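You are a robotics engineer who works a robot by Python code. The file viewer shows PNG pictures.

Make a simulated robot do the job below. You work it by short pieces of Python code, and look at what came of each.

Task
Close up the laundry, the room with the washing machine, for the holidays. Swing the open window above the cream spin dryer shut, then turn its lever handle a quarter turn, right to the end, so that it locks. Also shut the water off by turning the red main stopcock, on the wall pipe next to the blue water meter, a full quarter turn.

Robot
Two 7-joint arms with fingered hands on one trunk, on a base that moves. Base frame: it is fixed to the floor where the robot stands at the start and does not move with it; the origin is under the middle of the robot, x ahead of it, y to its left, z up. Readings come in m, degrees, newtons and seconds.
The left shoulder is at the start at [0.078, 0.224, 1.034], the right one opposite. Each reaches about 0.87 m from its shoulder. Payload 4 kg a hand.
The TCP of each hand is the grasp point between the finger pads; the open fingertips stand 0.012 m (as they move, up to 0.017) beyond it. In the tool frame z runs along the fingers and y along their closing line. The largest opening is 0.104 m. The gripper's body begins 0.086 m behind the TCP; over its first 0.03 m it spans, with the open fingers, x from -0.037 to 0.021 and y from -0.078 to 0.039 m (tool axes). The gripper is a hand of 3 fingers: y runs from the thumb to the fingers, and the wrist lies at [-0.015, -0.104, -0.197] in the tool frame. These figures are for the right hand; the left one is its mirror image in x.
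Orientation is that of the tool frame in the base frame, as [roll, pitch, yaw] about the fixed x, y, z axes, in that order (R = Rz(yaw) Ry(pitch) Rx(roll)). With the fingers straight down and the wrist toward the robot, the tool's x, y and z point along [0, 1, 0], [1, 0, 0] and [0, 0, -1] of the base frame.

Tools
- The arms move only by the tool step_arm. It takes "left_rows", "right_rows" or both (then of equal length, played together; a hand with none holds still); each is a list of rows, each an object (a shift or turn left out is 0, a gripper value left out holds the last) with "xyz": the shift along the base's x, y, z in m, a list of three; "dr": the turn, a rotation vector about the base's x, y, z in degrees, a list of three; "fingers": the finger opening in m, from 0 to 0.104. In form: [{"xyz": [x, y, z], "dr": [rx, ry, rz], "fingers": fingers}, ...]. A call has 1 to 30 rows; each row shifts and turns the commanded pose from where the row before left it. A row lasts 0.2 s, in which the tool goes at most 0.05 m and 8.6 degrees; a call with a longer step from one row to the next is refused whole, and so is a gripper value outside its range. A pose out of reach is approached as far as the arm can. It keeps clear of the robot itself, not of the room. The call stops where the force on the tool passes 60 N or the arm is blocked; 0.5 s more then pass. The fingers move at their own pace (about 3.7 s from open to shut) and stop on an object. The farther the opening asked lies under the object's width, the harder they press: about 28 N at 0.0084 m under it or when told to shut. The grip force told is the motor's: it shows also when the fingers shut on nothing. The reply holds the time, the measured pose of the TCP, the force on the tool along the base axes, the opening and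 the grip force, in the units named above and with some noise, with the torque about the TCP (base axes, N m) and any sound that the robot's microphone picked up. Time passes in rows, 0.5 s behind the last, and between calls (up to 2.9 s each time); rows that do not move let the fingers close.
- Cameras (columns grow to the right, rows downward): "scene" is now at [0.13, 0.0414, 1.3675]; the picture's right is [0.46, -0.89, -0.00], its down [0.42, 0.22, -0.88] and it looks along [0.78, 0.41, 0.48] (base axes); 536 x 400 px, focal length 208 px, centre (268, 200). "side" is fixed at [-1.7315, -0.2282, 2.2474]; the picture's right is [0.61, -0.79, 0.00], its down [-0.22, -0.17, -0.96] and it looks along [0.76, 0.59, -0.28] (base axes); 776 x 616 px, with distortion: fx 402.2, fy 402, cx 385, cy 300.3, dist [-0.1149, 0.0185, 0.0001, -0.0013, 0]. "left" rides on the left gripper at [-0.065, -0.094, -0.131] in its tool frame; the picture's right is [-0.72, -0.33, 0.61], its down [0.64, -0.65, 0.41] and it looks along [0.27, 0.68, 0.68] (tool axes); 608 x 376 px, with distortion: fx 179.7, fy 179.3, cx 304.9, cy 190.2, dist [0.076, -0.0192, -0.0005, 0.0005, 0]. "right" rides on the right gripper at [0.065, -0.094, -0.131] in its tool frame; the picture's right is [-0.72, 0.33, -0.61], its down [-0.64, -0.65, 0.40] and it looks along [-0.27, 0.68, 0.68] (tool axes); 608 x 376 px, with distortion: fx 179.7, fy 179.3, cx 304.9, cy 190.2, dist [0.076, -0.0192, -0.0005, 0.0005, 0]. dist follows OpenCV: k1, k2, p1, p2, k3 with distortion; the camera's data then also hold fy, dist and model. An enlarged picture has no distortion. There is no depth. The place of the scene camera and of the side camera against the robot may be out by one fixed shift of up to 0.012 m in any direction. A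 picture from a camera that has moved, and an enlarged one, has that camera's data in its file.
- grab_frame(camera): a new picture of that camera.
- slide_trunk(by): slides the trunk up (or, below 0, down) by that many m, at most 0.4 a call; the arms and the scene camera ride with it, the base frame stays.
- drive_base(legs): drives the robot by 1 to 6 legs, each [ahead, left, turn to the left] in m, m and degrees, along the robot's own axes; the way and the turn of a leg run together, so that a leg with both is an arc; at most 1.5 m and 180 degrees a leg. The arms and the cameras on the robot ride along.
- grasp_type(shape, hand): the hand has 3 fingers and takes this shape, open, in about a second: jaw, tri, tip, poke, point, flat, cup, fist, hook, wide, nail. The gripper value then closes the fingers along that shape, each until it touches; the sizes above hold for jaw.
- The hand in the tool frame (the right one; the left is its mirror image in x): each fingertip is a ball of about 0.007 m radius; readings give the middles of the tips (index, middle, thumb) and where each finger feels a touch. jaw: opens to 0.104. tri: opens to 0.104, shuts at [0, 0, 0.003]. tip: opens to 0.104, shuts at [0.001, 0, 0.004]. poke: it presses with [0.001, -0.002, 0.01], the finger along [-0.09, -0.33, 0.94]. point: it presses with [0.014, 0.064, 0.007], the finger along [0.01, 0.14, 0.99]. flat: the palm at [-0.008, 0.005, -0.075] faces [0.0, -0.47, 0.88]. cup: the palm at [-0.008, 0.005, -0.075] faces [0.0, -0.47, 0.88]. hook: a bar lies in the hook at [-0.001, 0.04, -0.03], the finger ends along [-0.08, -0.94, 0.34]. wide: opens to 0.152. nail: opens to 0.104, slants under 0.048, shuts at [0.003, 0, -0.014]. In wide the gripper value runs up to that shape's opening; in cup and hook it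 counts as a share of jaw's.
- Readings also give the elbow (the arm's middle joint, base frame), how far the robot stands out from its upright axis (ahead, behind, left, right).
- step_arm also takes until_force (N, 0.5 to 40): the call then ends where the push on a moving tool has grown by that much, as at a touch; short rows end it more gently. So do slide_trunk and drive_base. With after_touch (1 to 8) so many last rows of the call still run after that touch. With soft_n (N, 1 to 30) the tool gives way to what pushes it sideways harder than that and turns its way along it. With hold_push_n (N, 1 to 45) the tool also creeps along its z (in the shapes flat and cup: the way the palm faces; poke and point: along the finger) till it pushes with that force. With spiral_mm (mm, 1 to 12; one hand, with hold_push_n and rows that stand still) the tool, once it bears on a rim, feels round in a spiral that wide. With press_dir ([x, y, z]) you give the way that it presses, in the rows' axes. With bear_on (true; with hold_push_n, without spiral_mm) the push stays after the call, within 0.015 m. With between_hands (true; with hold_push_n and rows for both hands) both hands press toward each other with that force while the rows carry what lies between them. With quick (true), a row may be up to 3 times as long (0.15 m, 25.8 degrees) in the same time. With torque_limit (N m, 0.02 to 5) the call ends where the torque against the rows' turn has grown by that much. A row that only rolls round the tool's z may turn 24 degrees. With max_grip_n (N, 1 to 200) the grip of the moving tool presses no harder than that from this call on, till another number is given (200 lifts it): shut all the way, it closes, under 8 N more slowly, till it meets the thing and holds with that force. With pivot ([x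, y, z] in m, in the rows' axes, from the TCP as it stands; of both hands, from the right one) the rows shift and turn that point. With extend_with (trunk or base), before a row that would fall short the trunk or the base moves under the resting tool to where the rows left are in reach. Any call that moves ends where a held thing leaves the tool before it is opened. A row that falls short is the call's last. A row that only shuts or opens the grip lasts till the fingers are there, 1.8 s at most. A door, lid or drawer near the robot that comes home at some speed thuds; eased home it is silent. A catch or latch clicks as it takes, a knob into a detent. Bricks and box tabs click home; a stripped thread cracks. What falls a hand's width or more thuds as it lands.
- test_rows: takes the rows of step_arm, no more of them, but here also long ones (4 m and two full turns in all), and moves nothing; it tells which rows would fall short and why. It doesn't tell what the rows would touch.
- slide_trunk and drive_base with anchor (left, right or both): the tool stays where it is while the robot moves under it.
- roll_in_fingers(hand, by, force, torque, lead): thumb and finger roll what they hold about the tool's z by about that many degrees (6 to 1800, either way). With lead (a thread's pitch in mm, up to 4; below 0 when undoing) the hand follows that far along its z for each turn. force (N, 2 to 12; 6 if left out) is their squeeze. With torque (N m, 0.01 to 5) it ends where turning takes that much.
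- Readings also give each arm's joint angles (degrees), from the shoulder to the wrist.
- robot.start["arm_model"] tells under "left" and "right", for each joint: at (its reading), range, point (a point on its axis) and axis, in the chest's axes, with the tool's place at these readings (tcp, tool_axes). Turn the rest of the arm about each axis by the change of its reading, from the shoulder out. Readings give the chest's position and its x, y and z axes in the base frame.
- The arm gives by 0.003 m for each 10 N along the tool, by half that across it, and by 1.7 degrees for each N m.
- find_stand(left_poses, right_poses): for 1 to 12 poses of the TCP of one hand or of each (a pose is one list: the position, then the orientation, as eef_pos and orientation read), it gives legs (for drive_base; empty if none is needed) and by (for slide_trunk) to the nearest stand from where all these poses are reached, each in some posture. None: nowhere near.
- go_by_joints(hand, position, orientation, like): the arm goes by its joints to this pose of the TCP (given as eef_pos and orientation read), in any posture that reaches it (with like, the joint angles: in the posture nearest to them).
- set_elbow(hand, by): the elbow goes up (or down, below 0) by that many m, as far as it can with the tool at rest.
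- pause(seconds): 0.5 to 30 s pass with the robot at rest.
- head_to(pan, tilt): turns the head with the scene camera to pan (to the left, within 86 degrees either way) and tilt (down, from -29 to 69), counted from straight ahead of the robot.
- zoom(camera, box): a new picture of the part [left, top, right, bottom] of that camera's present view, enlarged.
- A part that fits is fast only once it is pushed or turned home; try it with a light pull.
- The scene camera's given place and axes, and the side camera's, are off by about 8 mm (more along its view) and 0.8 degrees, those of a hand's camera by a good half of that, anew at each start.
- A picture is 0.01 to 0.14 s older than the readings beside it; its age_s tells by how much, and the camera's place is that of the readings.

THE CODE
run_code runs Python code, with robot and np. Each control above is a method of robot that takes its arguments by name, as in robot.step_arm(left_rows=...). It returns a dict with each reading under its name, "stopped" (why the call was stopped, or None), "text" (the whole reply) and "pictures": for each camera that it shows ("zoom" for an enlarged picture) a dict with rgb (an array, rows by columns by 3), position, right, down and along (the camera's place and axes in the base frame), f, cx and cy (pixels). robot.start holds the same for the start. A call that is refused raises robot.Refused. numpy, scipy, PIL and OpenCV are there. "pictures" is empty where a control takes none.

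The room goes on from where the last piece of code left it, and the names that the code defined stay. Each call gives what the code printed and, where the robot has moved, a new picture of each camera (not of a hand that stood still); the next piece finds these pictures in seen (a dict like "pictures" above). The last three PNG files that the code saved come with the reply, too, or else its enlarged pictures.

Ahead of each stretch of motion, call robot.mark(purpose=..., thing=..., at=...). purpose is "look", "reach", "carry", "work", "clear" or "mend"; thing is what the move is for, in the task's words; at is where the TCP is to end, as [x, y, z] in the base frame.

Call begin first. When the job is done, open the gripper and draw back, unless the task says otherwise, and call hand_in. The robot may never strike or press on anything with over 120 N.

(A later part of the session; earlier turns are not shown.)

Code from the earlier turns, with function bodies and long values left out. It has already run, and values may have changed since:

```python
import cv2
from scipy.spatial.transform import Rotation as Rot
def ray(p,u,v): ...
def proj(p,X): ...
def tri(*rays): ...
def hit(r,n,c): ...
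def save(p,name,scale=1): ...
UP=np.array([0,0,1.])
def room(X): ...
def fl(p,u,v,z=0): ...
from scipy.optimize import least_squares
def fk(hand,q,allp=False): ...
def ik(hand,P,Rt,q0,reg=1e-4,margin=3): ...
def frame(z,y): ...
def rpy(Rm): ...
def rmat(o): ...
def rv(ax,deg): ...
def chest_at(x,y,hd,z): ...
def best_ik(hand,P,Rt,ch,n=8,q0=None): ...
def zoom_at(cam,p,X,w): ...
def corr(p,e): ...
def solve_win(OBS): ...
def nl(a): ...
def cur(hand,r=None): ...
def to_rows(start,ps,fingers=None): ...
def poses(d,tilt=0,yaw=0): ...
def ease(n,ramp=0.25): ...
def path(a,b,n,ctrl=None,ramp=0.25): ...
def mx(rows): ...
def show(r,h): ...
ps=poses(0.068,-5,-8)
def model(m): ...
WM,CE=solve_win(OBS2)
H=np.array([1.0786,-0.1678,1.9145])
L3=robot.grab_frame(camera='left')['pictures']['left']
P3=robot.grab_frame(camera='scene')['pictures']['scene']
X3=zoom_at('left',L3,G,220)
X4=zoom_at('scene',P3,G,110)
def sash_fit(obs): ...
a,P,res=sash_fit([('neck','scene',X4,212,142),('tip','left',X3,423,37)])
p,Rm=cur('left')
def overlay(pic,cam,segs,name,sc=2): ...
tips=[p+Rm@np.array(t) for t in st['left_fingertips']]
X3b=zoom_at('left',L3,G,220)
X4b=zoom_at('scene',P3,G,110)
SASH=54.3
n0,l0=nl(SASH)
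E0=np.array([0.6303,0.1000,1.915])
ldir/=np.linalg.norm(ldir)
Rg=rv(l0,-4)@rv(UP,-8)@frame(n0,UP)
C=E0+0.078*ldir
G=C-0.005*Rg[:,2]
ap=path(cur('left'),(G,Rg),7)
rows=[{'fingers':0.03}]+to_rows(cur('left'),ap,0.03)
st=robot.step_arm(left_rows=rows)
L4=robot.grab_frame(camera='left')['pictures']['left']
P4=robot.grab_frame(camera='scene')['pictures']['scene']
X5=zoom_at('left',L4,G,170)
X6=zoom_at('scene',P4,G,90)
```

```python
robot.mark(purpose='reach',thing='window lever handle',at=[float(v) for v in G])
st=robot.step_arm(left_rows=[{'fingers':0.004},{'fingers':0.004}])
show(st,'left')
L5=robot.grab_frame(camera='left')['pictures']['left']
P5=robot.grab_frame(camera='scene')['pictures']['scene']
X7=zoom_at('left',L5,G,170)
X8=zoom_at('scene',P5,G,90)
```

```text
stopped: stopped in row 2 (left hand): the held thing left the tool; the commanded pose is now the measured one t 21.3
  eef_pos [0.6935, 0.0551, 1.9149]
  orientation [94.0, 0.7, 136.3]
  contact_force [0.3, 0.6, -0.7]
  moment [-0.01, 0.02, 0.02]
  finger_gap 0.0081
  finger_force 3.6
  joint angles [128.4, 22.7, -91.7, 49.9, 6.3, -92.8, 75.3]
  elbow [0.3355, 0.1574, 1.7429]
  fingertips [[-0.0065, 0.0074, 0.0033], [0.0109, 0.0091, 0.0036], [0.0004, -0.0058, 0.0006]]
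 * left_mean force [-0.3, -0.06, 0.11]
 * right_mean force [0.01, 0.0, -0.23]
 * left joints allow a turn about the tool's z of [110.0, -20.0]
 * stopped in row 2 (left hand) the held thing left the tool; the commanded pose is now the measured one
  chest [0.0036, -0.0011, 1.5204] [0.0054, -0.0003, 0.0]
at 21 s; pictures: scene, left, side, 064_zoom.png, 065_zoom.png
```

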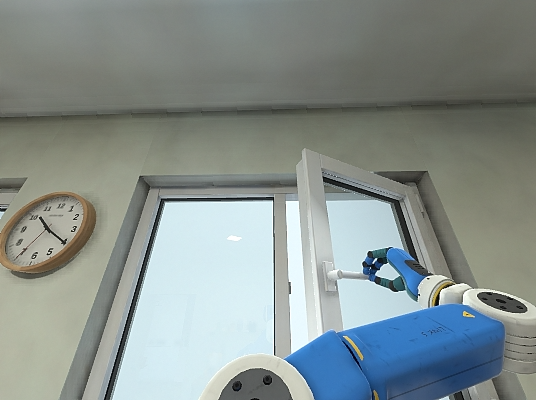

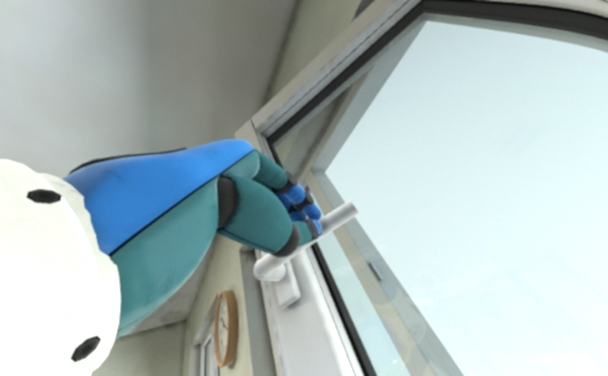

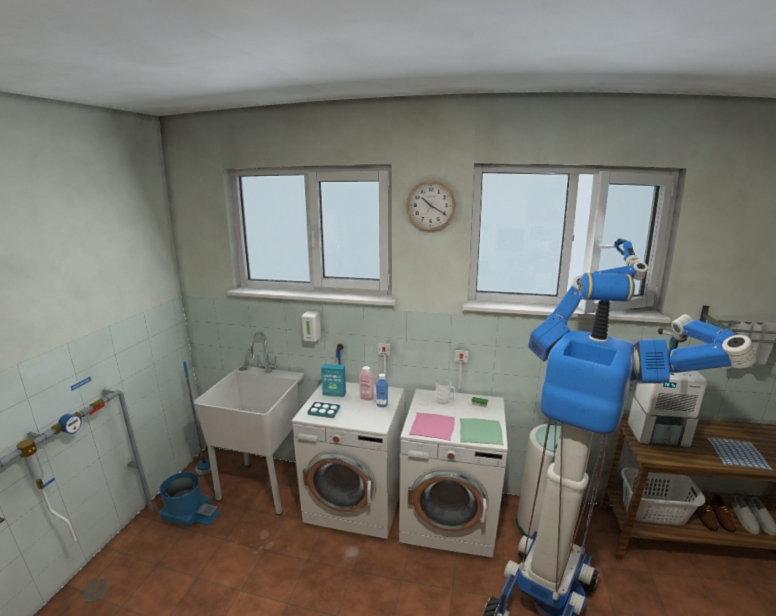

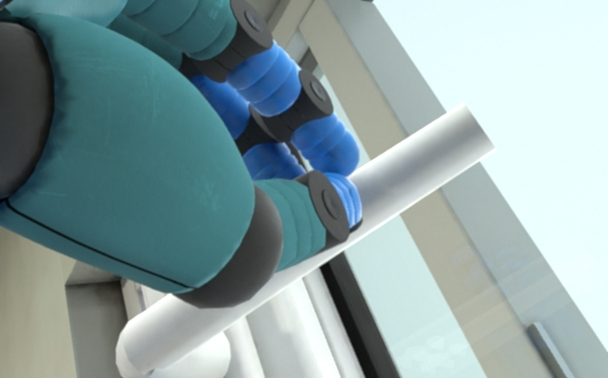

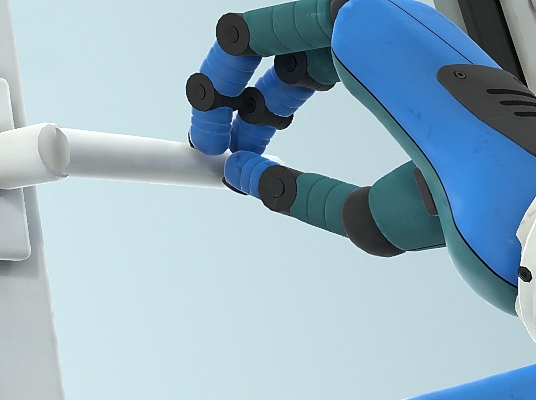

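```python
a,P,res=sash_fit([('neck','scene',X8,53,150),('tip','left',X7,478,128)])
p,Rm=cur('left');print(a,res,'tool frame',Rm.T@(P['neck']-p),Rm.T@(P['tip']-p))
def sashP(a):
    m=dict(WM);m['sash']=a;return model(m)
def notch(a,d=0.078,zl=0.0165,tilt=-4,yaw=-8):
    P=sashP(a);n,l=nl(a);ld=P['tip']-P['neck'];ld/=np.linalg.norm(ld)
    Rg=rv(l,tilt)@rv(UP,yaw)@frame(n,UP)
    return P['neck']+0.001*UP+d*ld-Rg@np.array([0,0.0,zl]),Rg
sw=[notch(a+(28.0-a)*u) for u in ease(16,0.35)]
rows=to_rows(cur('left'),sw)
print(mx(rows),rows[0],sw[-1][0])
t=robot.test_rows(left_rows=rows+to_rows(sw[-1],[notch(23.5)]))['text'];print(t)
if 'every row' in t:
    robot.mark(purpose='work',thing='window',at=[float(v) for v in notch(24.7)[0]])
    st=robot.step_arm(left_rows=rows)
    show(st,'left')
    L6=robot.grab_frame(camera='left')['pictures']['left']
    P6=robot.grab_frame(camera='scene')['pictures']['scene']
    X9=zoom_at('left',L6,sw[-1][0],190)
    X10=zoom_at('scene',P6,sw[-1][0],90)
```

```text
52.39427984700438 [2.5891 0.1869 0.5018 4.284 ] tool frame [0.0804 0.0006 0.0061] [-0.0433  0.0002  0.0227]
(np.float64(0.016152363010276286), np.float64(2.5444942476113037)) {'xyz': [-6.140279561162032e-05, 0.006920810086701638, 0.0013173676539648405], 'dr': [0.12905568964650949, 0.07428394273266553, -2.5401333628274263]} [0.8185 0.1976 1.9162]
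every row is in reach
left fingertips at the last pose, as now bent (base frame): [[0.852, 0.21, 1.925], [0.848, 0.227, 1.925], [0.848, 0.215, 1.911]]
stopped: None t 25.1
  eef_pos [0.8175, 0.1962, 1.9169]
  orientation [94.2, 0.5, 110.1]
  contact_force [-0.7, -0.6, 0.4]
  moment [0.01, -0.02, 0.02]
  finger_gap 0.0059
  finger_force 0.0
  joint angles [118.5, 44.0, -89.6, 51.4, -0.5, -50.8, 95.0]
  elbow [0.3513, 0.2862, 1.7223]
  fingertips [[-0.0057, 0.0084, 0.0035], [0.0107, 0.0104, 0.0038], [0.0007, -0.01, 0.003]]
 * left_touch [None, [0.0134, 0.0062, 0.0106], None]
 * left joints allow a turn about the tool's z of [80.0, -30.0]
  chest [0.0027, -0.0013, 1.5185] [0.0054, -0.0003, 0.0]
at 25 s; pictures: scene, left, side, 071_zoom.png, 072_zoom.png
```

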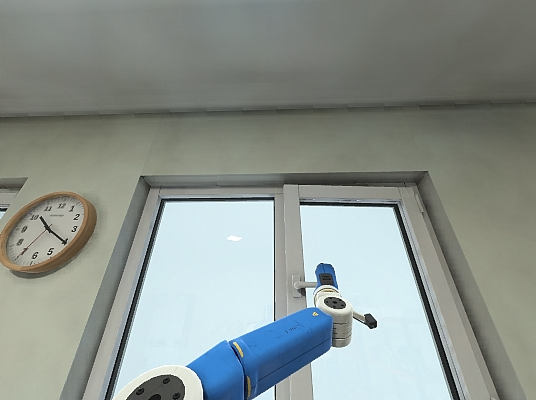

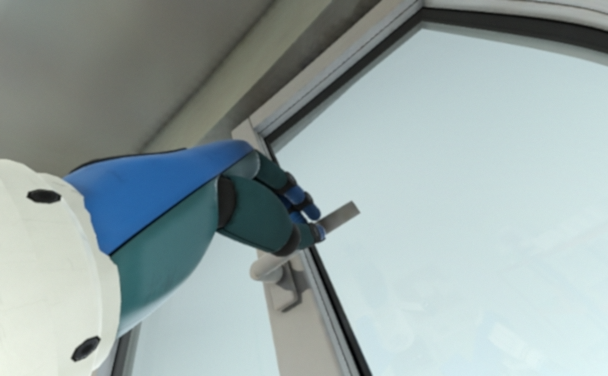

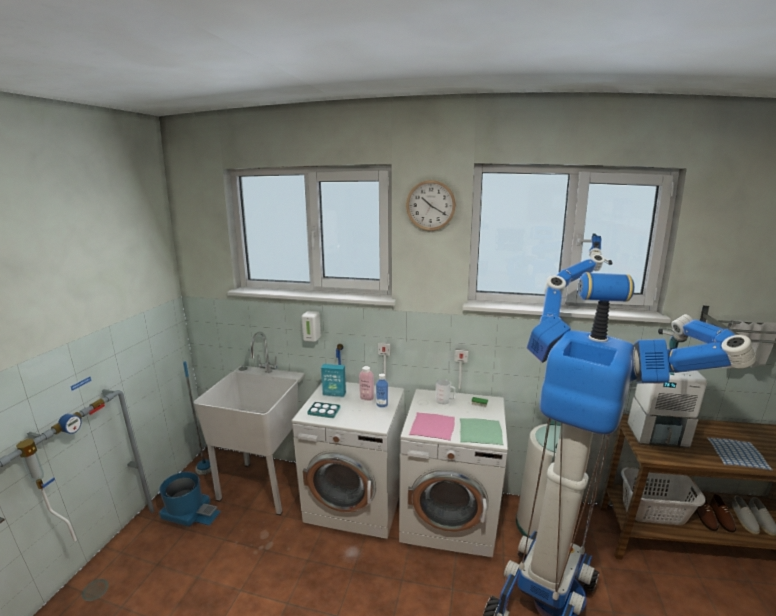

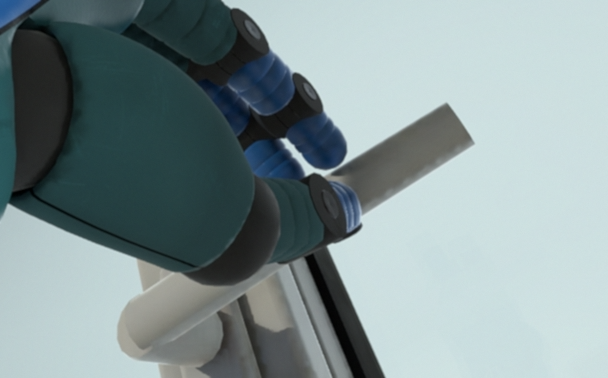

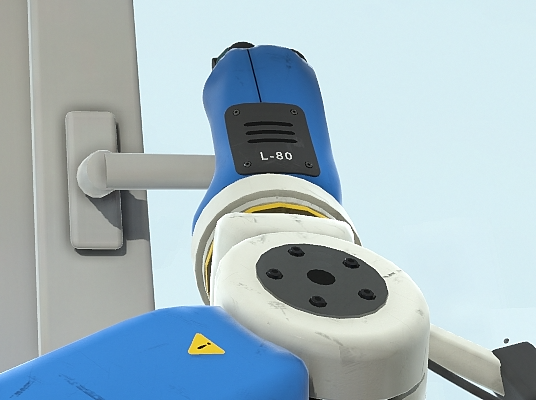

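```python
sw2=[notch(x) for x in np.linspace(27.6,23.2,12)]
rows=to_rows(sw[-1],sw2)
st=robot.step_arm(left_rows=rows,until_force=10)
show(st,'left')
L7=robot.grab_frame(camera='left')['pictures']['left']
P7=robot.grab_frame(camera='scene')['pictures']['scene']
p,Rm=cur('left')
X11=zoom_at('left',L7,p,190)
X12=zoom_at('scene',P7,p,90)
X13=zoom_at('scene',P7,sashP(25)['stf']+0.25*nl(25)[1],170)
print('hand angle', np.degrees(np.arctan2(*(p-H)[1::-1]))-np.degrees(np.arctan2(*(notch(25)[0]-H)[1::-1]))+25)
```

```text
stopped: None t 28.0
  eef_pos [0.8457, 0.2136, 1.9189]
  orientation [93.8, 0.5, 105.4]
  contact_force [-4.9, -1.2, -0.2]
  moment [-0.01, 0.03, 0.03]
  finger_gap 0.0044
  finger_force 0.0
  joint angles [116.0, 40.8, -88.3, 38.9, -5.3, -37.6, 101.1]
  elbow [0.365, 0.2725, 1.7079]
  fingertips [[-0.0057, 0.0084, 0.0035], [0.0108, 0.0081, 0.0051], [-0.0003, -0.0109, 0.0028]]
 * left_touch [None, [0.0123, 0.0039, 0.0088], [0.0015, -0.0072, 0.0076]]
 * left joints allow a turn about the tool's z of [60.0, -20.0]
  chest [0.0, -0.0032, 1.5203] [0.0054, -0.0003, 0.0]
hand angle 23.973428947035302
at 28 s; pictures: scene, left, side, 077_zoom.png, 078_zoom.png, 079_zoom.png
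```

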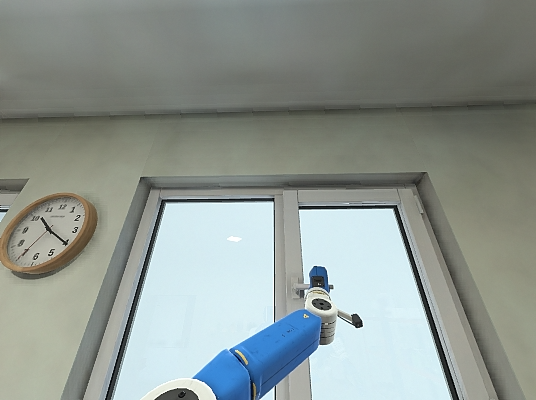

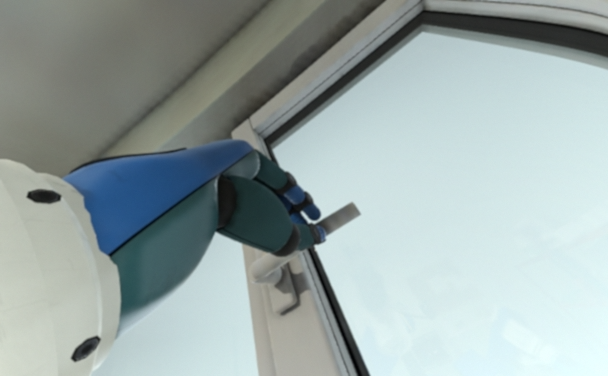

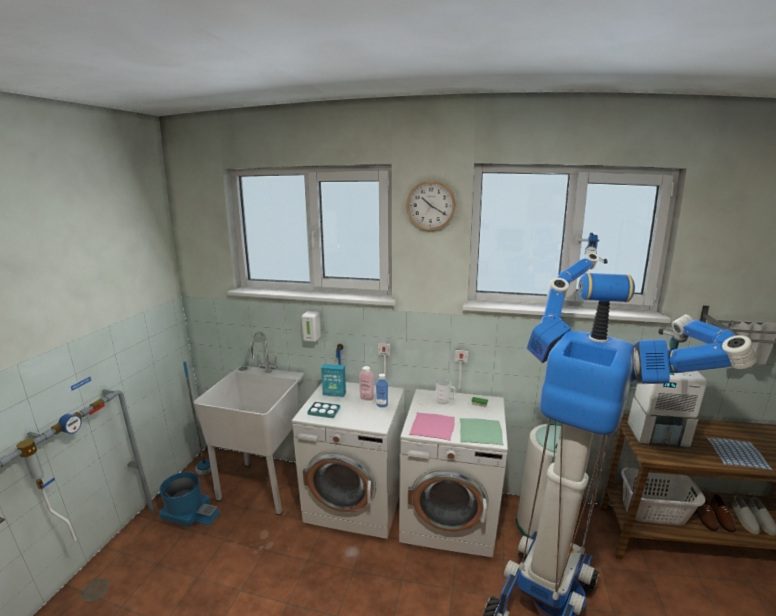

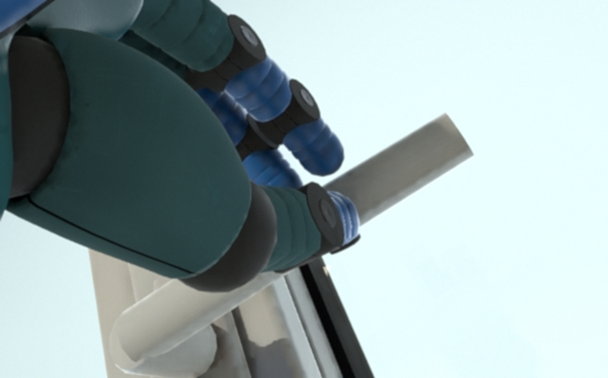

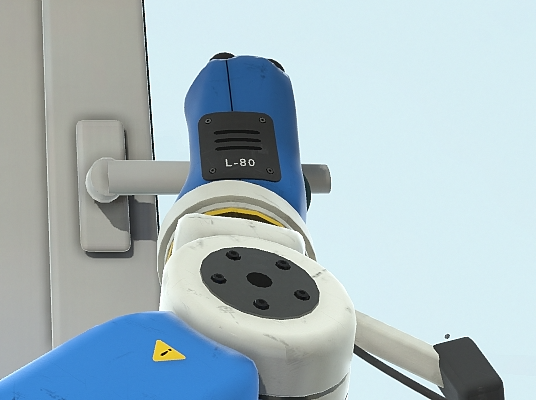

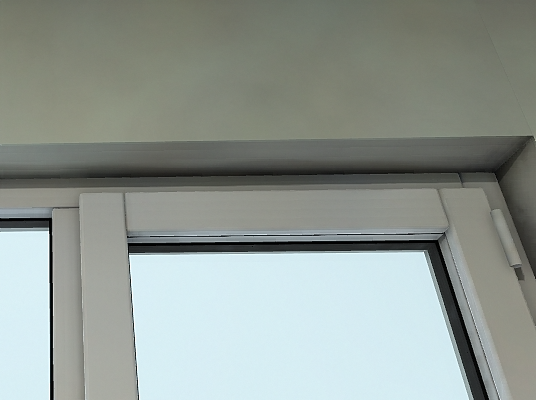

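```python
N,Lw=nl(24.7);T=-Lw
rows=[{'xyz':[float(v) for v in 0.002*N-0.0004*UP],'fingers':0.008} for i in range(6)]+[{'xyz':[0,0,0]}]*2
st=robot.step_arm(left_rows=rows,until_force=12)
show(st,'left')
L8=robot.grab_frame(camera='left')['pictures']['left']
P8=robot.grab_frame(camera='scene')['pictures']['scene']
p,Rm=cur('left')
X14=zoom_at('left',L8,p,190)
X15=zoom_at('scene',P8,p,90)
```

```text
stopped: None t 29.7
  eef_pos [0.849, 0.2144, 1.919]
  orientation [93.9, 0.4, 105.4]
  contact_force [-14.0, -5.7, 0.3]
  moment [-0.02, 0.14, 0.01]
  finger_gap 0.0115
  finger_force 5.0
  joint angles [115.2, 38.0, -88.0, 32.8, -6.7, -34.2, 102.4]
  elbow [0.3666, 0.2583, 1.704]
  fingertips [[-0.0061, 0.009, 0.0031], [0.0111, 0.0107, 0.0025], [-0.0001, -0.0131, 0.0023]]
 * left_mean force [-13.25, -4.57, -0.25]
 * left_touch [[-0.0048, 0.004, 0.0075], [0.0102, 0.0045, 0.0066], [0.0015, -0.0084, 0.0062]]
 * right_mean force [0.08, -0.47, 0.03]
 * left joints allow a turn about the tool's z of [50.0, -10.0]
  chest [-0.0052, -0.0053, 1.5192] [0.0053, -0.0003, 0.0]
at 30 s; pictures: scene, right, left, side, 084_zoom.png, 085_zoom.png
```

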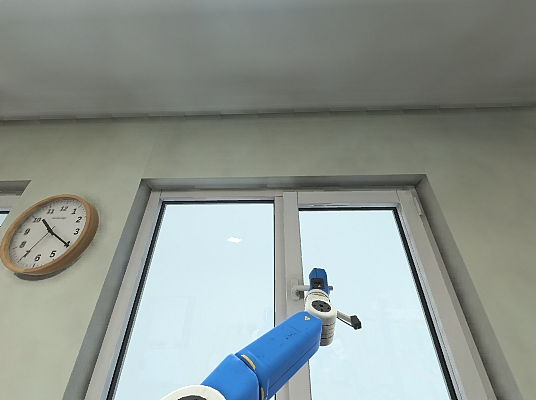

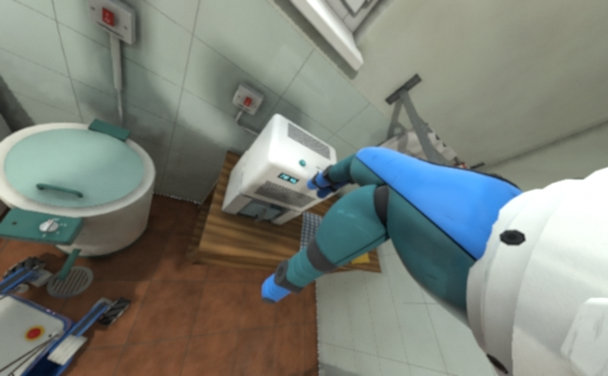

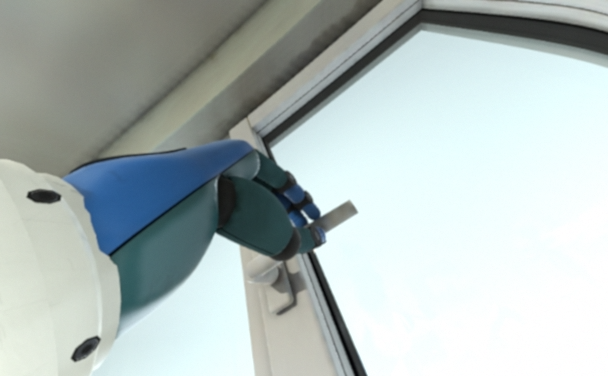

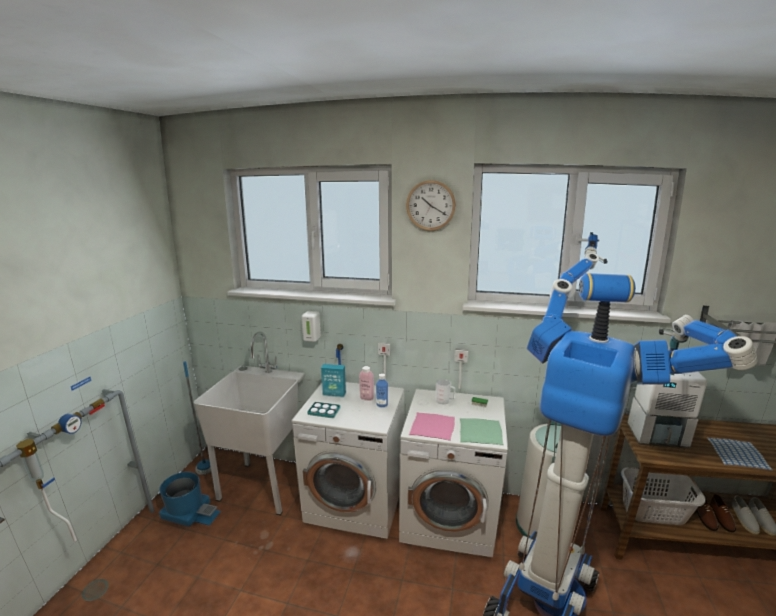

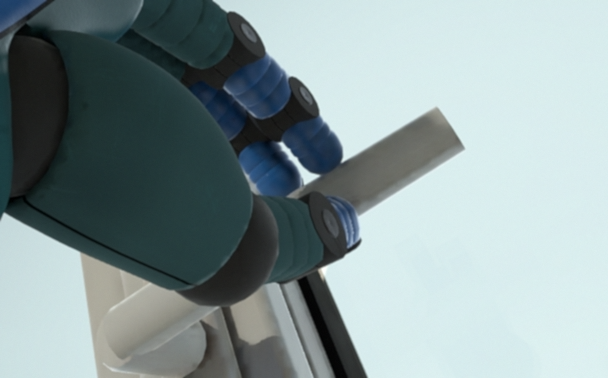

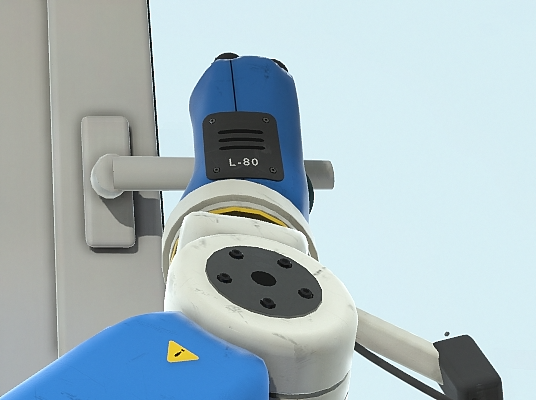

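```python
a,P,res=sash_fit([('neck','scene',X15,109,177),('tip','left',X14,451,129),('neck','left',X14,116,340)])
p,Rm=cur('left');print(a,res,P['neck'],P['tip'],'tool frame',Rm.T@(P['neck']-p),Rm.T@(P['tip']-p))
print(tri(ray(corr(X15,CE['scene']),109,177),ray(corr(X14,CE['left']),116,340)))
print('contact centre',p+Rm@np.array([0.002,-0.002,0.012]))
SP=P['neck'].copy();SP[2]=1.915
def turn(start,piv,ax,angs): 
    return [(piv+rv(ax,t)@(start[0]-piv),rv(ax,t)@start[1]) for t in angs]
T0=cur('left')
print(robot.test_rows(left_rows=to_rows(T0,turn(T0,SP,N,np.arange(5,101,5))))['text'])
q=np.array(st['left_joint angles']);c=np.array(st['chest position']);Rc=np.array(st['chest axes']).T
for t,(pp,rr) in zip(range(10,101,10),turn(T0,SP,N,range(10,101,10))):
    q,e=ik('left',Rc.T@(pp-c),Rc.T@rr,q);print(t,np.round(q),round(e,4),room(c+Rc@fk('left',q,True)[2][3]))
```

```text
24.828321019599038 [ 3.8302 -5.064   7.2709  1.3065 -3.4289  9.0089] [0.8203 0.2861 1.9141] [0.8757 0.1743 1.9141] tool frame [ 0.0768 -0.005  -0.0083] [-0.0457 -0.0042  0.0154]
(array([0.8218, 0.2876, 1.9143]), [0.0029, 0.0029])
contact centre [0.8599 0.2195 1.9162]
every row is in reach
left fingertips at the last pose, as now bent (base frame): [[0.83, 0.294, 1.826], [0.834, 0.291, 1.842], [0.82, 0.312, 1.836]]
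10 [116.  42. -91.  38.  -4. -30.  95.] 0.0 [0.4348 0.0981 1.708 ]
20 [117.  45. -96.  43.  -0. -26.  88.] 0.0 [0.4337 0.1179 1.7159]
30 [ 120.   48. -103.   46.    5.  -21.   80.] 0.0 [0.4285 0.1326 1.7269]
40 [ 124.   49. -113.   48.   11.  -15.   75.] 0.0 [0.4189 0.1412 1.7415]
50 [ 129.   49. -125.   48.   15.   -8.   72.] 0.0 [0.4058 0.1422 1.7584]
60 [ 133.   47. -137.   48.   16.   -1.   72.] 0.0 [0.3931 0.1375 1.7724]
70 [ 136.   46. -144.   46.    9.    7.   77.] 0.0 [0.3856 0.1331 1.7798]
80 [ 136.   46. -144.   44.   -5.   15.   82.] 0.0 [0.3855 0.134  1.78  ]
90 [ 135.   45. -144.   40.  -11.   23.   80.] 0.0 [0.3866 0.1307 1.7785]
100 [ 134.   44. -144.   34.  -15.   32.   75.] 0.0 [0.3897 0.1225 1.7742]
at 30 s; pictures: scene, side
```

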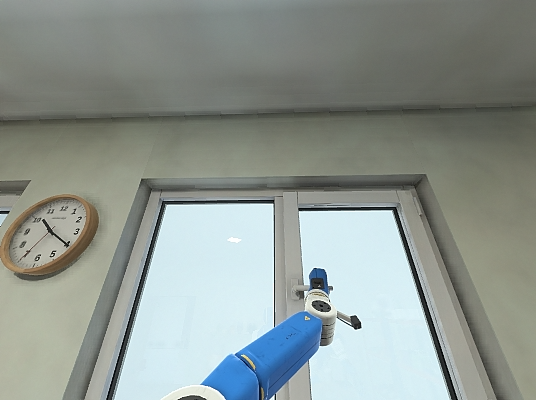

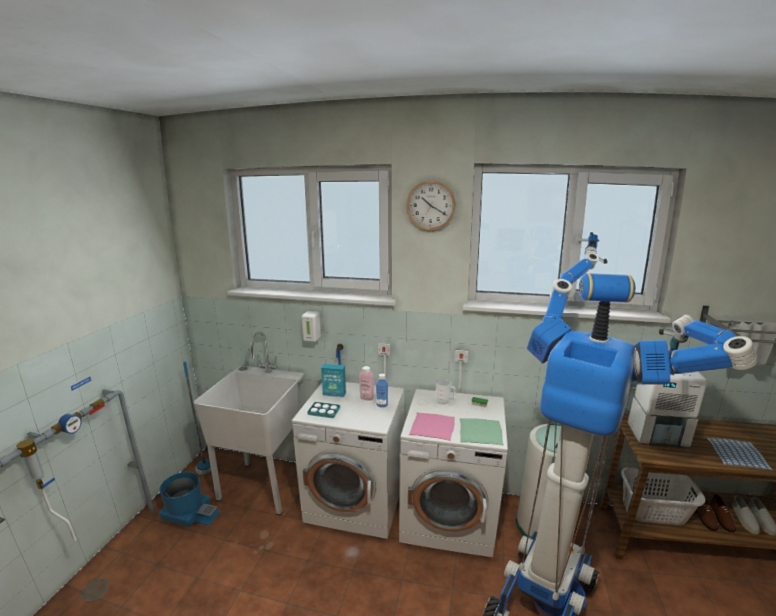

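```python
SP=np.array([0.821,0.2868,1.915])
robot.mark(purpose='work',thing='window lever handle',at=[float(v) for v in turn(T0,SP,N,[90])[0][0]])
tp=turn(T0,SP,N,[2,5,9,13.5,18,22.5,27,31.5,36,40.5,45])
st=robot.step_arm(left_rows=to_rows(T0,tp),until_force=20)
show(st,'left')
def look(h='left',wl=190,ws=90):
    p,Rm=cur(h)
    a=robot.grab_frame(camera=h)['pictures'][h];b=robot.grab_frame(camera='scene')['pictures']['scene']
    return zoom_at(h,a,p,wl),zoom_at('scene',b,p,ws)
X16,X17=look()
p,Rm=cur('left');print('force tool',Rm.T@np.array(st['left_contact_force']),'err',p-tp[-1][0],np.degrees(Rot.from_matrix(Rm@T0[1].T).as_rotvec())@N)
```

```text
stopped: stopped in row 6 (left hand): the held thing left the tool; the commanded pose is now the measured one t 32.2
  eef_pos [0.847, 0.2217, 1.9022]
  orientation [95.8, -18.9, 105.1]
  contact_force [-7.2, -2.9, 0.5]
  moment [0.05, -0.16, 0.03]
  finger_gap 0.0072
  finger_force 0.1
  joint angles [117.8, 46.0, -95.5, 43.2, -2.4, -26.1, 89.0]
  elbow [0.3525, 0.2966, 1.7157]
  fingertips [[-0.0055, -0.0037, -0.0014], [0.0099, -0.0038, -0.0043], [0.0002, -0.0146, 0.0032]]
 * left_touch [None, [0.0124, 0.0077, -0.0017], None]
 * left joints allow a turn about the tool's z of [40.0, -40.0]
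 * stopped in row 6 (left hand) the held thing left the tool; the commanded pose is now the measured one
  chest [-0.0018, -0.0057, 1.5198] [0.0051, -0.0003, 0.0]
force tool [-0.7124 -0.0104 -7.7455] err [ 0.0063 -0.0107  0.0392] 19.34566887181419
at 32 s; pictures: scene, left, side, 092_zoom.png, 093_zoom.png
```

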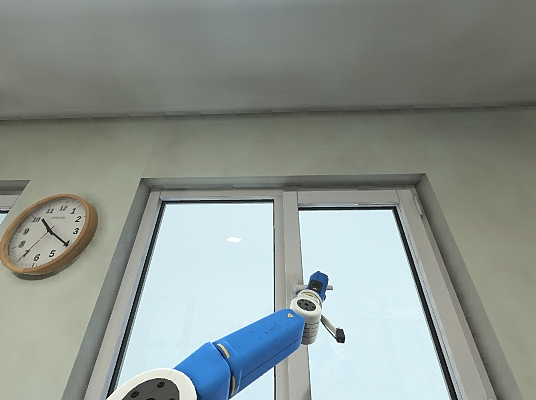

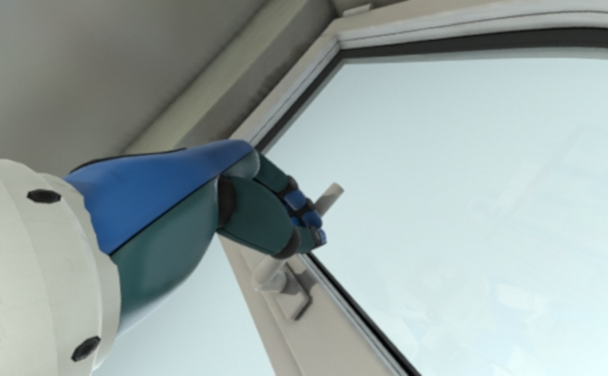

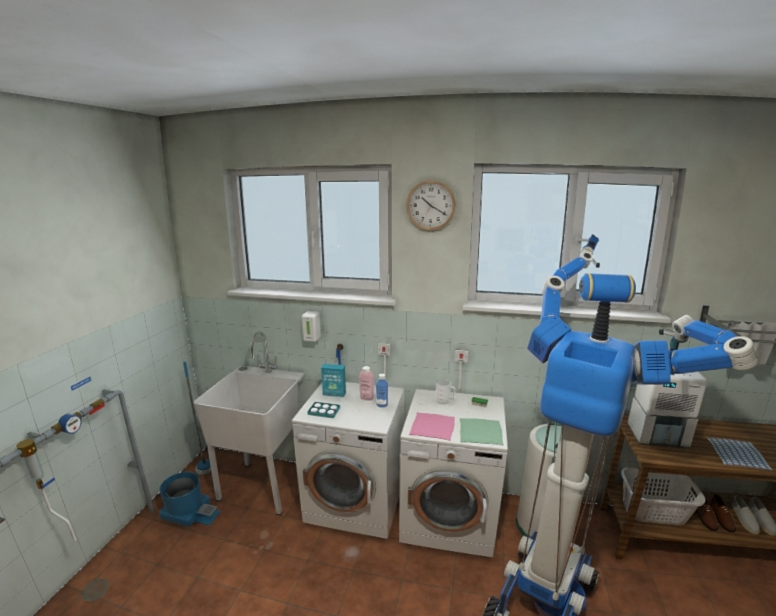

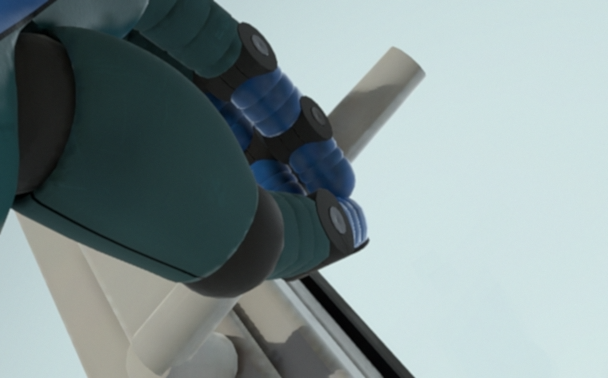

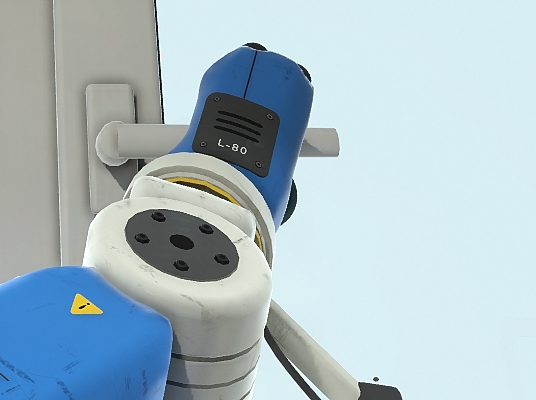

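```python
# finger joints of the left hand in its tool frame, from the pictures at gap 0.0265
p4=np.array([0.6921,0.0531,1.915]);R4=rmat([94.0,0.7,136.5])
def on_x(pic,cam,uv,p,Rm,x):
    X=hit(ray(corr(pic,CE[cam]),*uv),Rm[:,0],Rm[:,0]@p+x);return Rm.T@(X-p)
for nm,uv,x in (('mid tip',(207,102),0.0108),('mid DIP',(201,59),0.019),('mid PIP',(239,12),0.019),('thumb IP',(293,233),0.008)):
    print(nm,on_x(X6,'scene',uv,p4,R4,x))
p5=np.array([0.6935,0.0551,1.9149]);R5=rmat([94.0,0.7,136.3])
for nm,uv,x in (('mid tip',(211,136),0.0108),('mid DIP',(199,91),0.019),('mid PIP',(230,33),0.019),('mid MCP',(345,14),0.019)):
    print(nm,on_x(X8,'scene',uv,p5,R5,x))
c=np.array([0.0,-0.003,1.52])
def hookpose(ang,lev,d,tilt,yaw,roll=0):
    Rg=rv(N,roll)@rv(Lw,tilt)@rv(UP,yaw)@frame(N,UP)
    C=SP+d*Lw+0.005*N
    W=rv(N,ang)
    return SP+W@(C-Rg@np.array(lev)-SP),W@Rg
for d in (0.085,0.095):
  for tilt,yaw in ((0,-8),(0,-12),(-5,-8),(-5,-12),(5,-12)):
    q=np.array(st['left_joint angles']);o=[]
    for ang in (0,20,45,70,95):
        pp,rr=hookpose(ang,[0.002,0.045,-0.018],d,tilt,yaw)
        q,e=ik('left',pp-c,rr,q);o.append((int(q[3]),round(float(e),3)))
    print(d,tilt,yaw,o)
Rr=robot.zoom(camera='right',box=[290,125,430,212])['pictures']['zoom']
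```

```text
mid tip [0.0108 0.0212 0.0014]
mid DIP [ 0.019   0.0346 -0.0098]
mid PIP [ 0.019   0.0456 -0.0347]
thumb IP [ 0.008  -0.0303 -0.0196]
mid tip [0.0108 0.0078 0.0001]
mid DIP [ 0.019   0.0225 -0.0083]
mid PIP [ 0.019   0.0385 -0.0314]
mid MCP [ 0.019   0.0297 -0.0828]
0.085 0 -8 [(24, 0.0), (45, 0.0), (53, 0.0), (50, 0.0), (34, 0.0)]
0.085 0 -12 [(28, 0.0), (45, 0.0), (51, 0.0), (46, 0.0), (23, 0.0)]
0.085 -5 -8 [(29, 0.0), (47, 0.0), (54, 0.0), (52, 0.0), (40, 0.0)]
0.085 -5 -12 [(32, 0.0), (47, 0.0), (53, 0.0), (49, 0.0), (33, 0.0)]
0.085 5 -12 [(16, 0.0), (41, 0.0), (48, 0.0), (42, 0.0), (10, 0.005)]
0.095 0 -8 [(13, 0.0), (43, 0.0), (53, 0.0), (52, 0.0), (38, 0.0)]
0.095 0 -12 [(21, 0.0), (44, 0.0), (52, 0.0), (48, 0.0), (30, 0.0)]
0.095 -5 -8 [(24, 0.0), (45, 0.0), (55, 0.0), (54, 0.0), (43, 0.0)]
0.095 -5 -12 [(28, 0.0), (46, 0.0), (53, 0.0), (51, 0.0), (37, 0.0)]
0.095 5 -12 [(10, 0.004), (40, 0.0), (49, 0.0), (44, 0.0), (11, 0.001)]
at 32 s; pictures: 095_zoom.png
```

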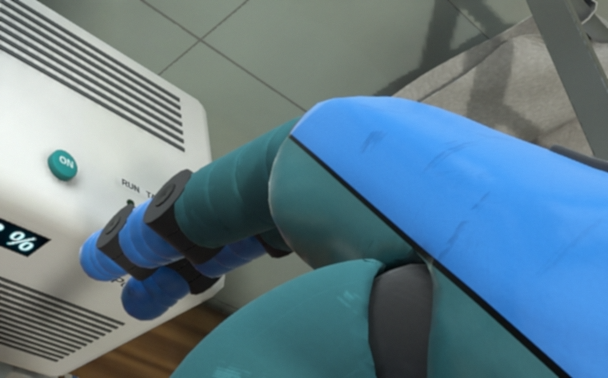

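```python
A0=cur('left')
HP=dict(d=0.088,tilt=-4,yaw=-10,roll=6)
A1=(A0[0]-0.020*N,A0[1])
A2=hookpose(0,[0.002,0.022,0.026],**HP)
A3=hookpose(0,[0.002,0.032,-0.020],**HP)
pp=path(A0,A1,3)+path(A1,A2,9)+path(A2,A3,7,ctrl=A2[0]+0.03*N-0.004*UP)
rows=to_rows(A0,pp,[None,None]+[0.088]*17)
print(A0[0],A1[0],A2[0],A3[0],mx(rows))
t=robot.test_rows(left_rows=rows+to_rows(A3,turn(A3,SP,N,range(10,111,10))))['text'];print(t)
if 'every row' in t or 'row 30 (' in t or 'row 29, 30' in t:
    robot.mark(purpose='mend',thing='window lever handle',at=[float(v) for v in A3[0]])
    st=robot.step_arm(left_rows=rows)
    show(st,'left');X18,X19=look(wl=220,ws=110)
```

```text
[0.847  0.2217 1.9022] [0.8288 0.2133 1.9022] [0.8355 0.2017 1.8952] [0.8786 0.2143 1.8813] (np.float64(0.009009282620544594), np.float64(1.8710262318661257))
left hand would fall short: row 30 (row 30: the arm is stretched; short by 0.017 m and 10.0 degrees; no clear posture reaches the last pose from here; it does with the base 0.1 m ahead and 0.0 to the left; it does with the tool turned by [16.0, -23.0, 10.0] degrees about the base axes; with extend_with the robot looks for a place from which the rows are in reach)
left fingertips at the last pose, as now bent (base frame): [[0.816, 0.356, 1.838], [0.82, 0.351, 1.851], [0.818, 0.365, 1.846]]
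stopped: None t 36.5
  eef_pos [0.8858, 0.2152, 1.881]
  orientation [95.1, -5.2, 104.7]
  contact_force [-0.3, 0.3, 0.0]
  moment [0.0, 0.02, 0.01]
  finger_gap 0.0883
  finger_force 0.0
  joint angles [112.5, 32.6, -88.2, 22.7, -13.5, -26.4, 105.4]
  elbow [0.3797, 0.2326, 1.6823]
  fingertips [[-0.0057, 0.051, 0.0041], [0.0105, 0.0509, 0.0036], [-0.0003, -0.0517, 0.0028]]
 * left_touch [[-0.009, 0.0417, -0.0249], None, None]
 * left joints allow a turn about the tool's z of [30.0, 0.0]
  chest [0.0039, -0.0025, 1.5198] [0.0054, -0.0003, 0.0]
at 36 s; pictures: scene, right, left, side, 100_zoom.png, 101_zoom.png
```

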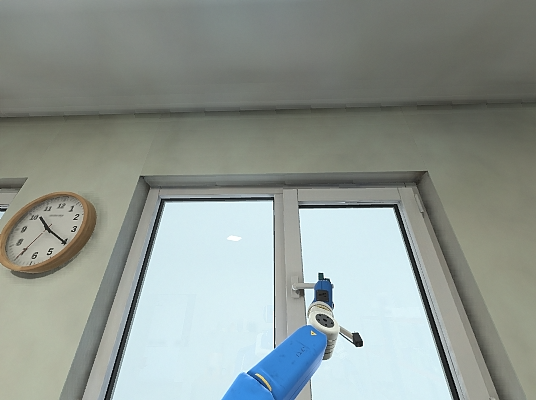

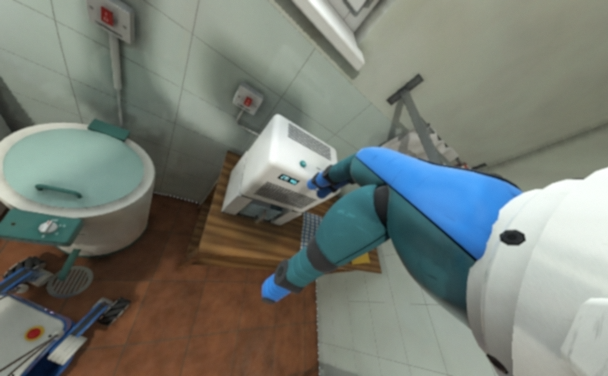

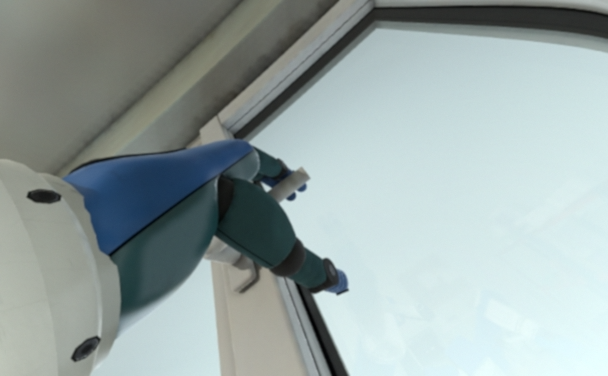

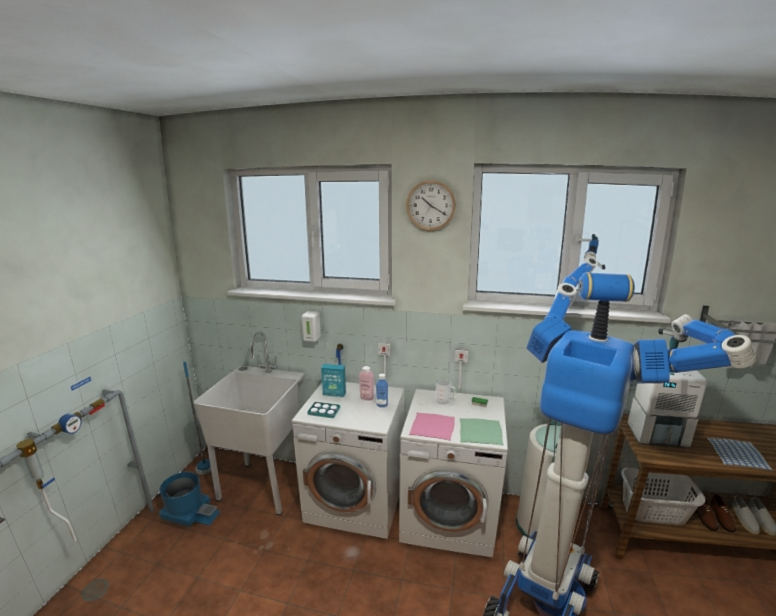

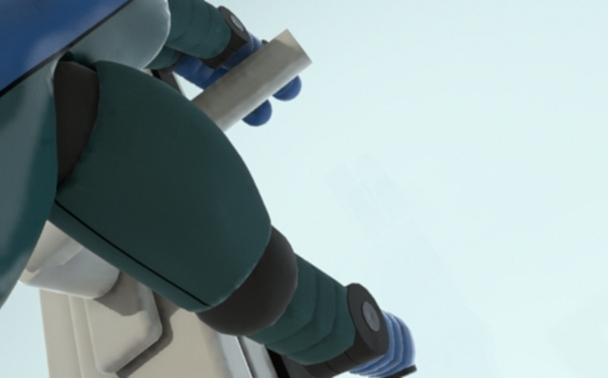

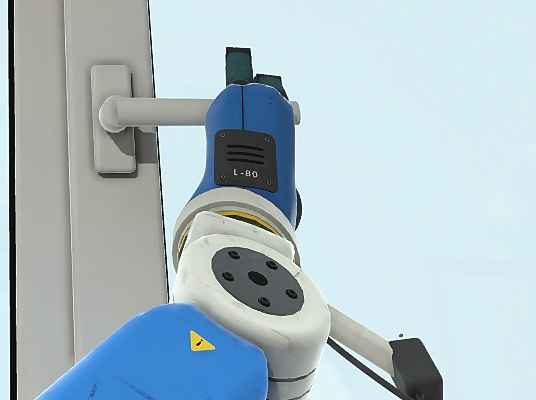

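```python
B0=cur('left');lev0=np.array([-0.009,0.033,-0.025])
C0=B0[0]+B0[1]@lev0;print(room(C0),room(SP))
def lp_(t):
    rho=np.interp(t,[0,18,90,120],[0,2,66,80])
    back=np.interp(t,[35,70],[0,0.008])
    Rm=rv(N,rho)@B0[1]
    return SP+rv(N,t)@(C0-SP)-back*N-Rm@lev0,Rm
print(robot.test_rows(left_rows=to_rows(B0,[lp_(t) for t in range(5,116,5)]))['text'])
robot.mark(purpose='work',thing='window lever handle',at=[float(v) for v in lp_(92)[0]])
angs=[2,5,8,12,16,20,24,28,32,36]
st=robot.step_arm(left_rows=to_rows(B0,[lp_(t) for t in angs]),until_force=32)
show(st,'left');X20,X21=look(wl=220,ws=110)
p,Rm=cur('left');print('force room',room(np.array(st['left_contact_force'])),'err',room(p-lp_(angs[-1])[0]))
```

```text
[ 0.8709 -0.1828  1.9151] [ 0.8657 -0.0825  1.915 ]
every row is in reach
left fingertips at the last pose, as now bent (base frame): [[0.835, 0.321, 1.822], [0.836, 0.324, 1.839], [0.785, 0.411, 1.817]]
stopped: stopped in row 10 (left hand): the force on the tool changed by as much as was asked; the commanded pose now lies on the row's line, as far along as the tool got t 39.7
  eef_pos [0.8691, 0.2204, 1.8515]
  orientation [98.6, -18.4, 104.0]
  contact_force [4.1, -7.1, 15.8]
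  moment [-0.1, 0.36, 0.18]
  finger_gap 0.0881
  finger_force 0.1
  joint angles [114.1, 46.4, -95.9, 45.2, -5.2, -27.8, 93.6]
  elbow [0.359, 0.3064, 1.6958]
  fingertips [[-0.0059, 0.0447, 0.0043], [0.0105, 0.0509, 0.0036], [-0.0003, -0.0517, 0.0028]]
 * left_touch [[-0.0079, 0.041, -0.021], None, None]
 * left joints allow a turn about the tool's z of [50.0, -50.0]
 * stopped in row 10 (left hand) the force on the tool changed by as much as was asked; the commanded pose now lies on the row's line, as far along as the tool got
  chest [0.0009, -0.0096, 1.5196] [0.0053, -0.0002, 0.0]
force room [ 0.758  -8.1637 15.8   ] err [-0.0128 -0.0175  0.0253]
at 40 s; pictures: scene, right, left, side, 107_zoom.png, 108_zoom.png
```

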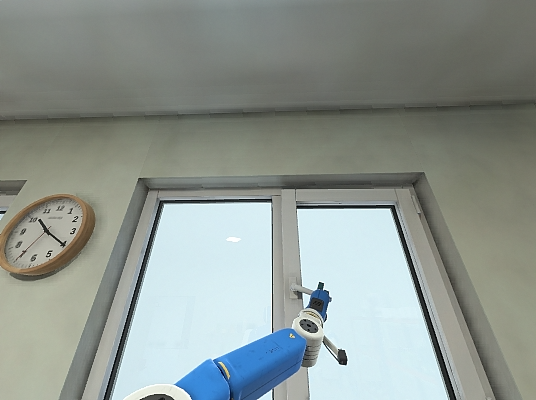

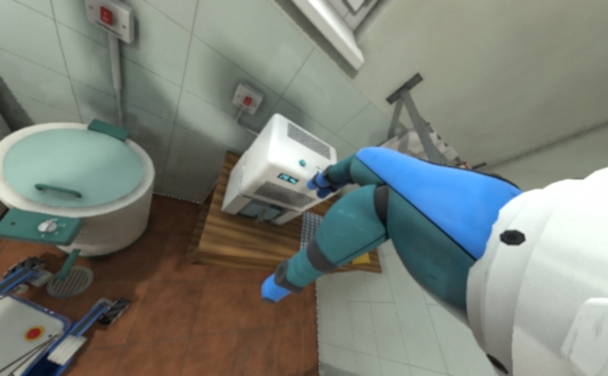

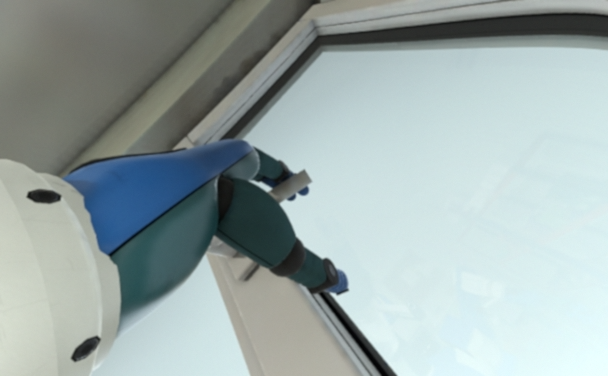

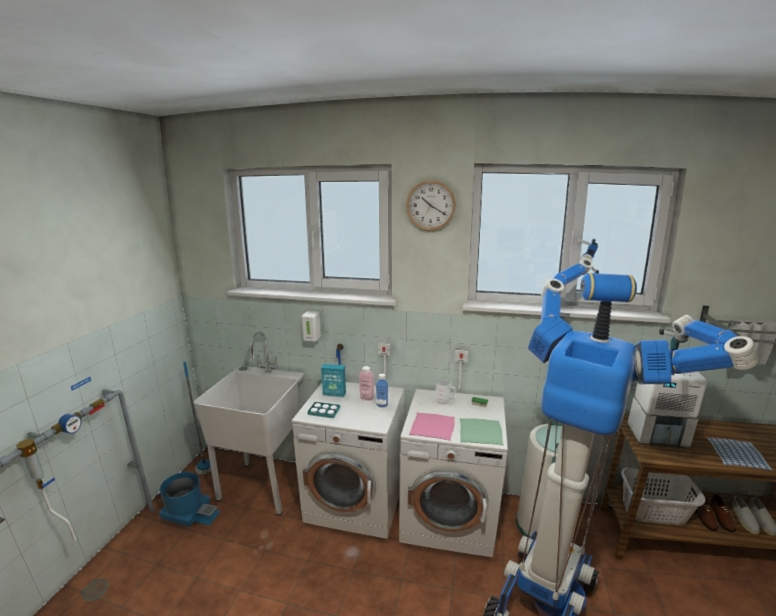

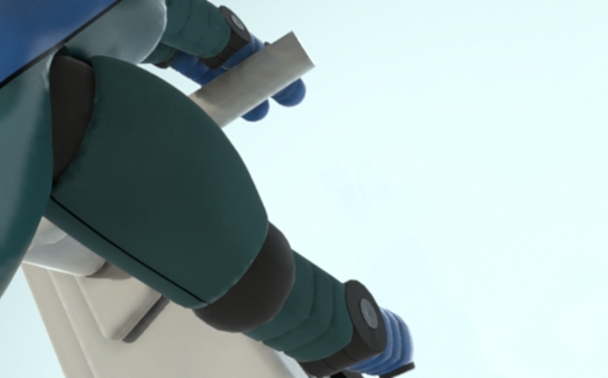

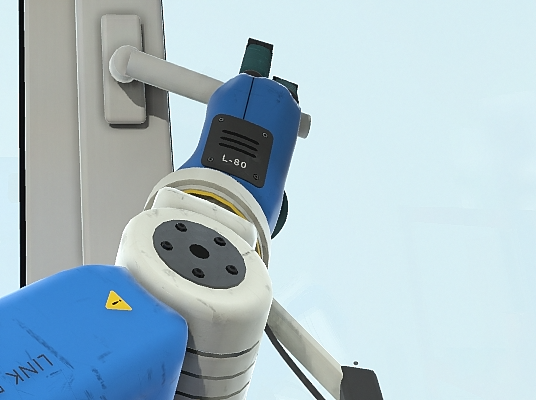

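```python
p,Rm=cur('left');print('lever centre now',room(p+Rm@np.array([-0.008,0.032,-0.0225])),'before',room(C0))
print(st['text'][-500:])
P9=robot.grab_frame(camera='scene')['pictures']['scene'];L9=robot.grab_frame(camera='left')['pictures']['left']
X22=zoom_at('scene',P9,sashP(25)['stf']+0.25*nl(25)[1],170)
X23=zoom_at('scene',P9,sashP(25)['stf'],60)
X24=zoom_at('left',L9,sashP(25)['stf'],110)
```

```text
lever centre now [ 0.8611 -0.178   1.8822] before [ 0.8709 -0.1828  1.9151]
s allow a turn about the tool's z of: [50.0, -50.0]
trunk travel left (down, up): [-0.936, 0.004]
robot x, y, heading: [0.0053, -0.0002, 0.0]
stands out: [0.896, 0.343, 0.37, 0.599]
chest position: [0.0009, -0.0096, 1.5196]
chest axes: [[1.0, 0.0001, -0.0006], [-0.0001, 1.0, 0.0065], [0.0006, -0.0065, 1.0]]
head pan, tilt: [27.5, -28.6]
stopped in row 10 (left hand): the force on the tool changed by as much as was asked; the commanded pose now lies on the row's line, as far along as the tool got
at 40 s; pictures: 112_zoom.png, 113_zoom.png, 114_zoom.png
```

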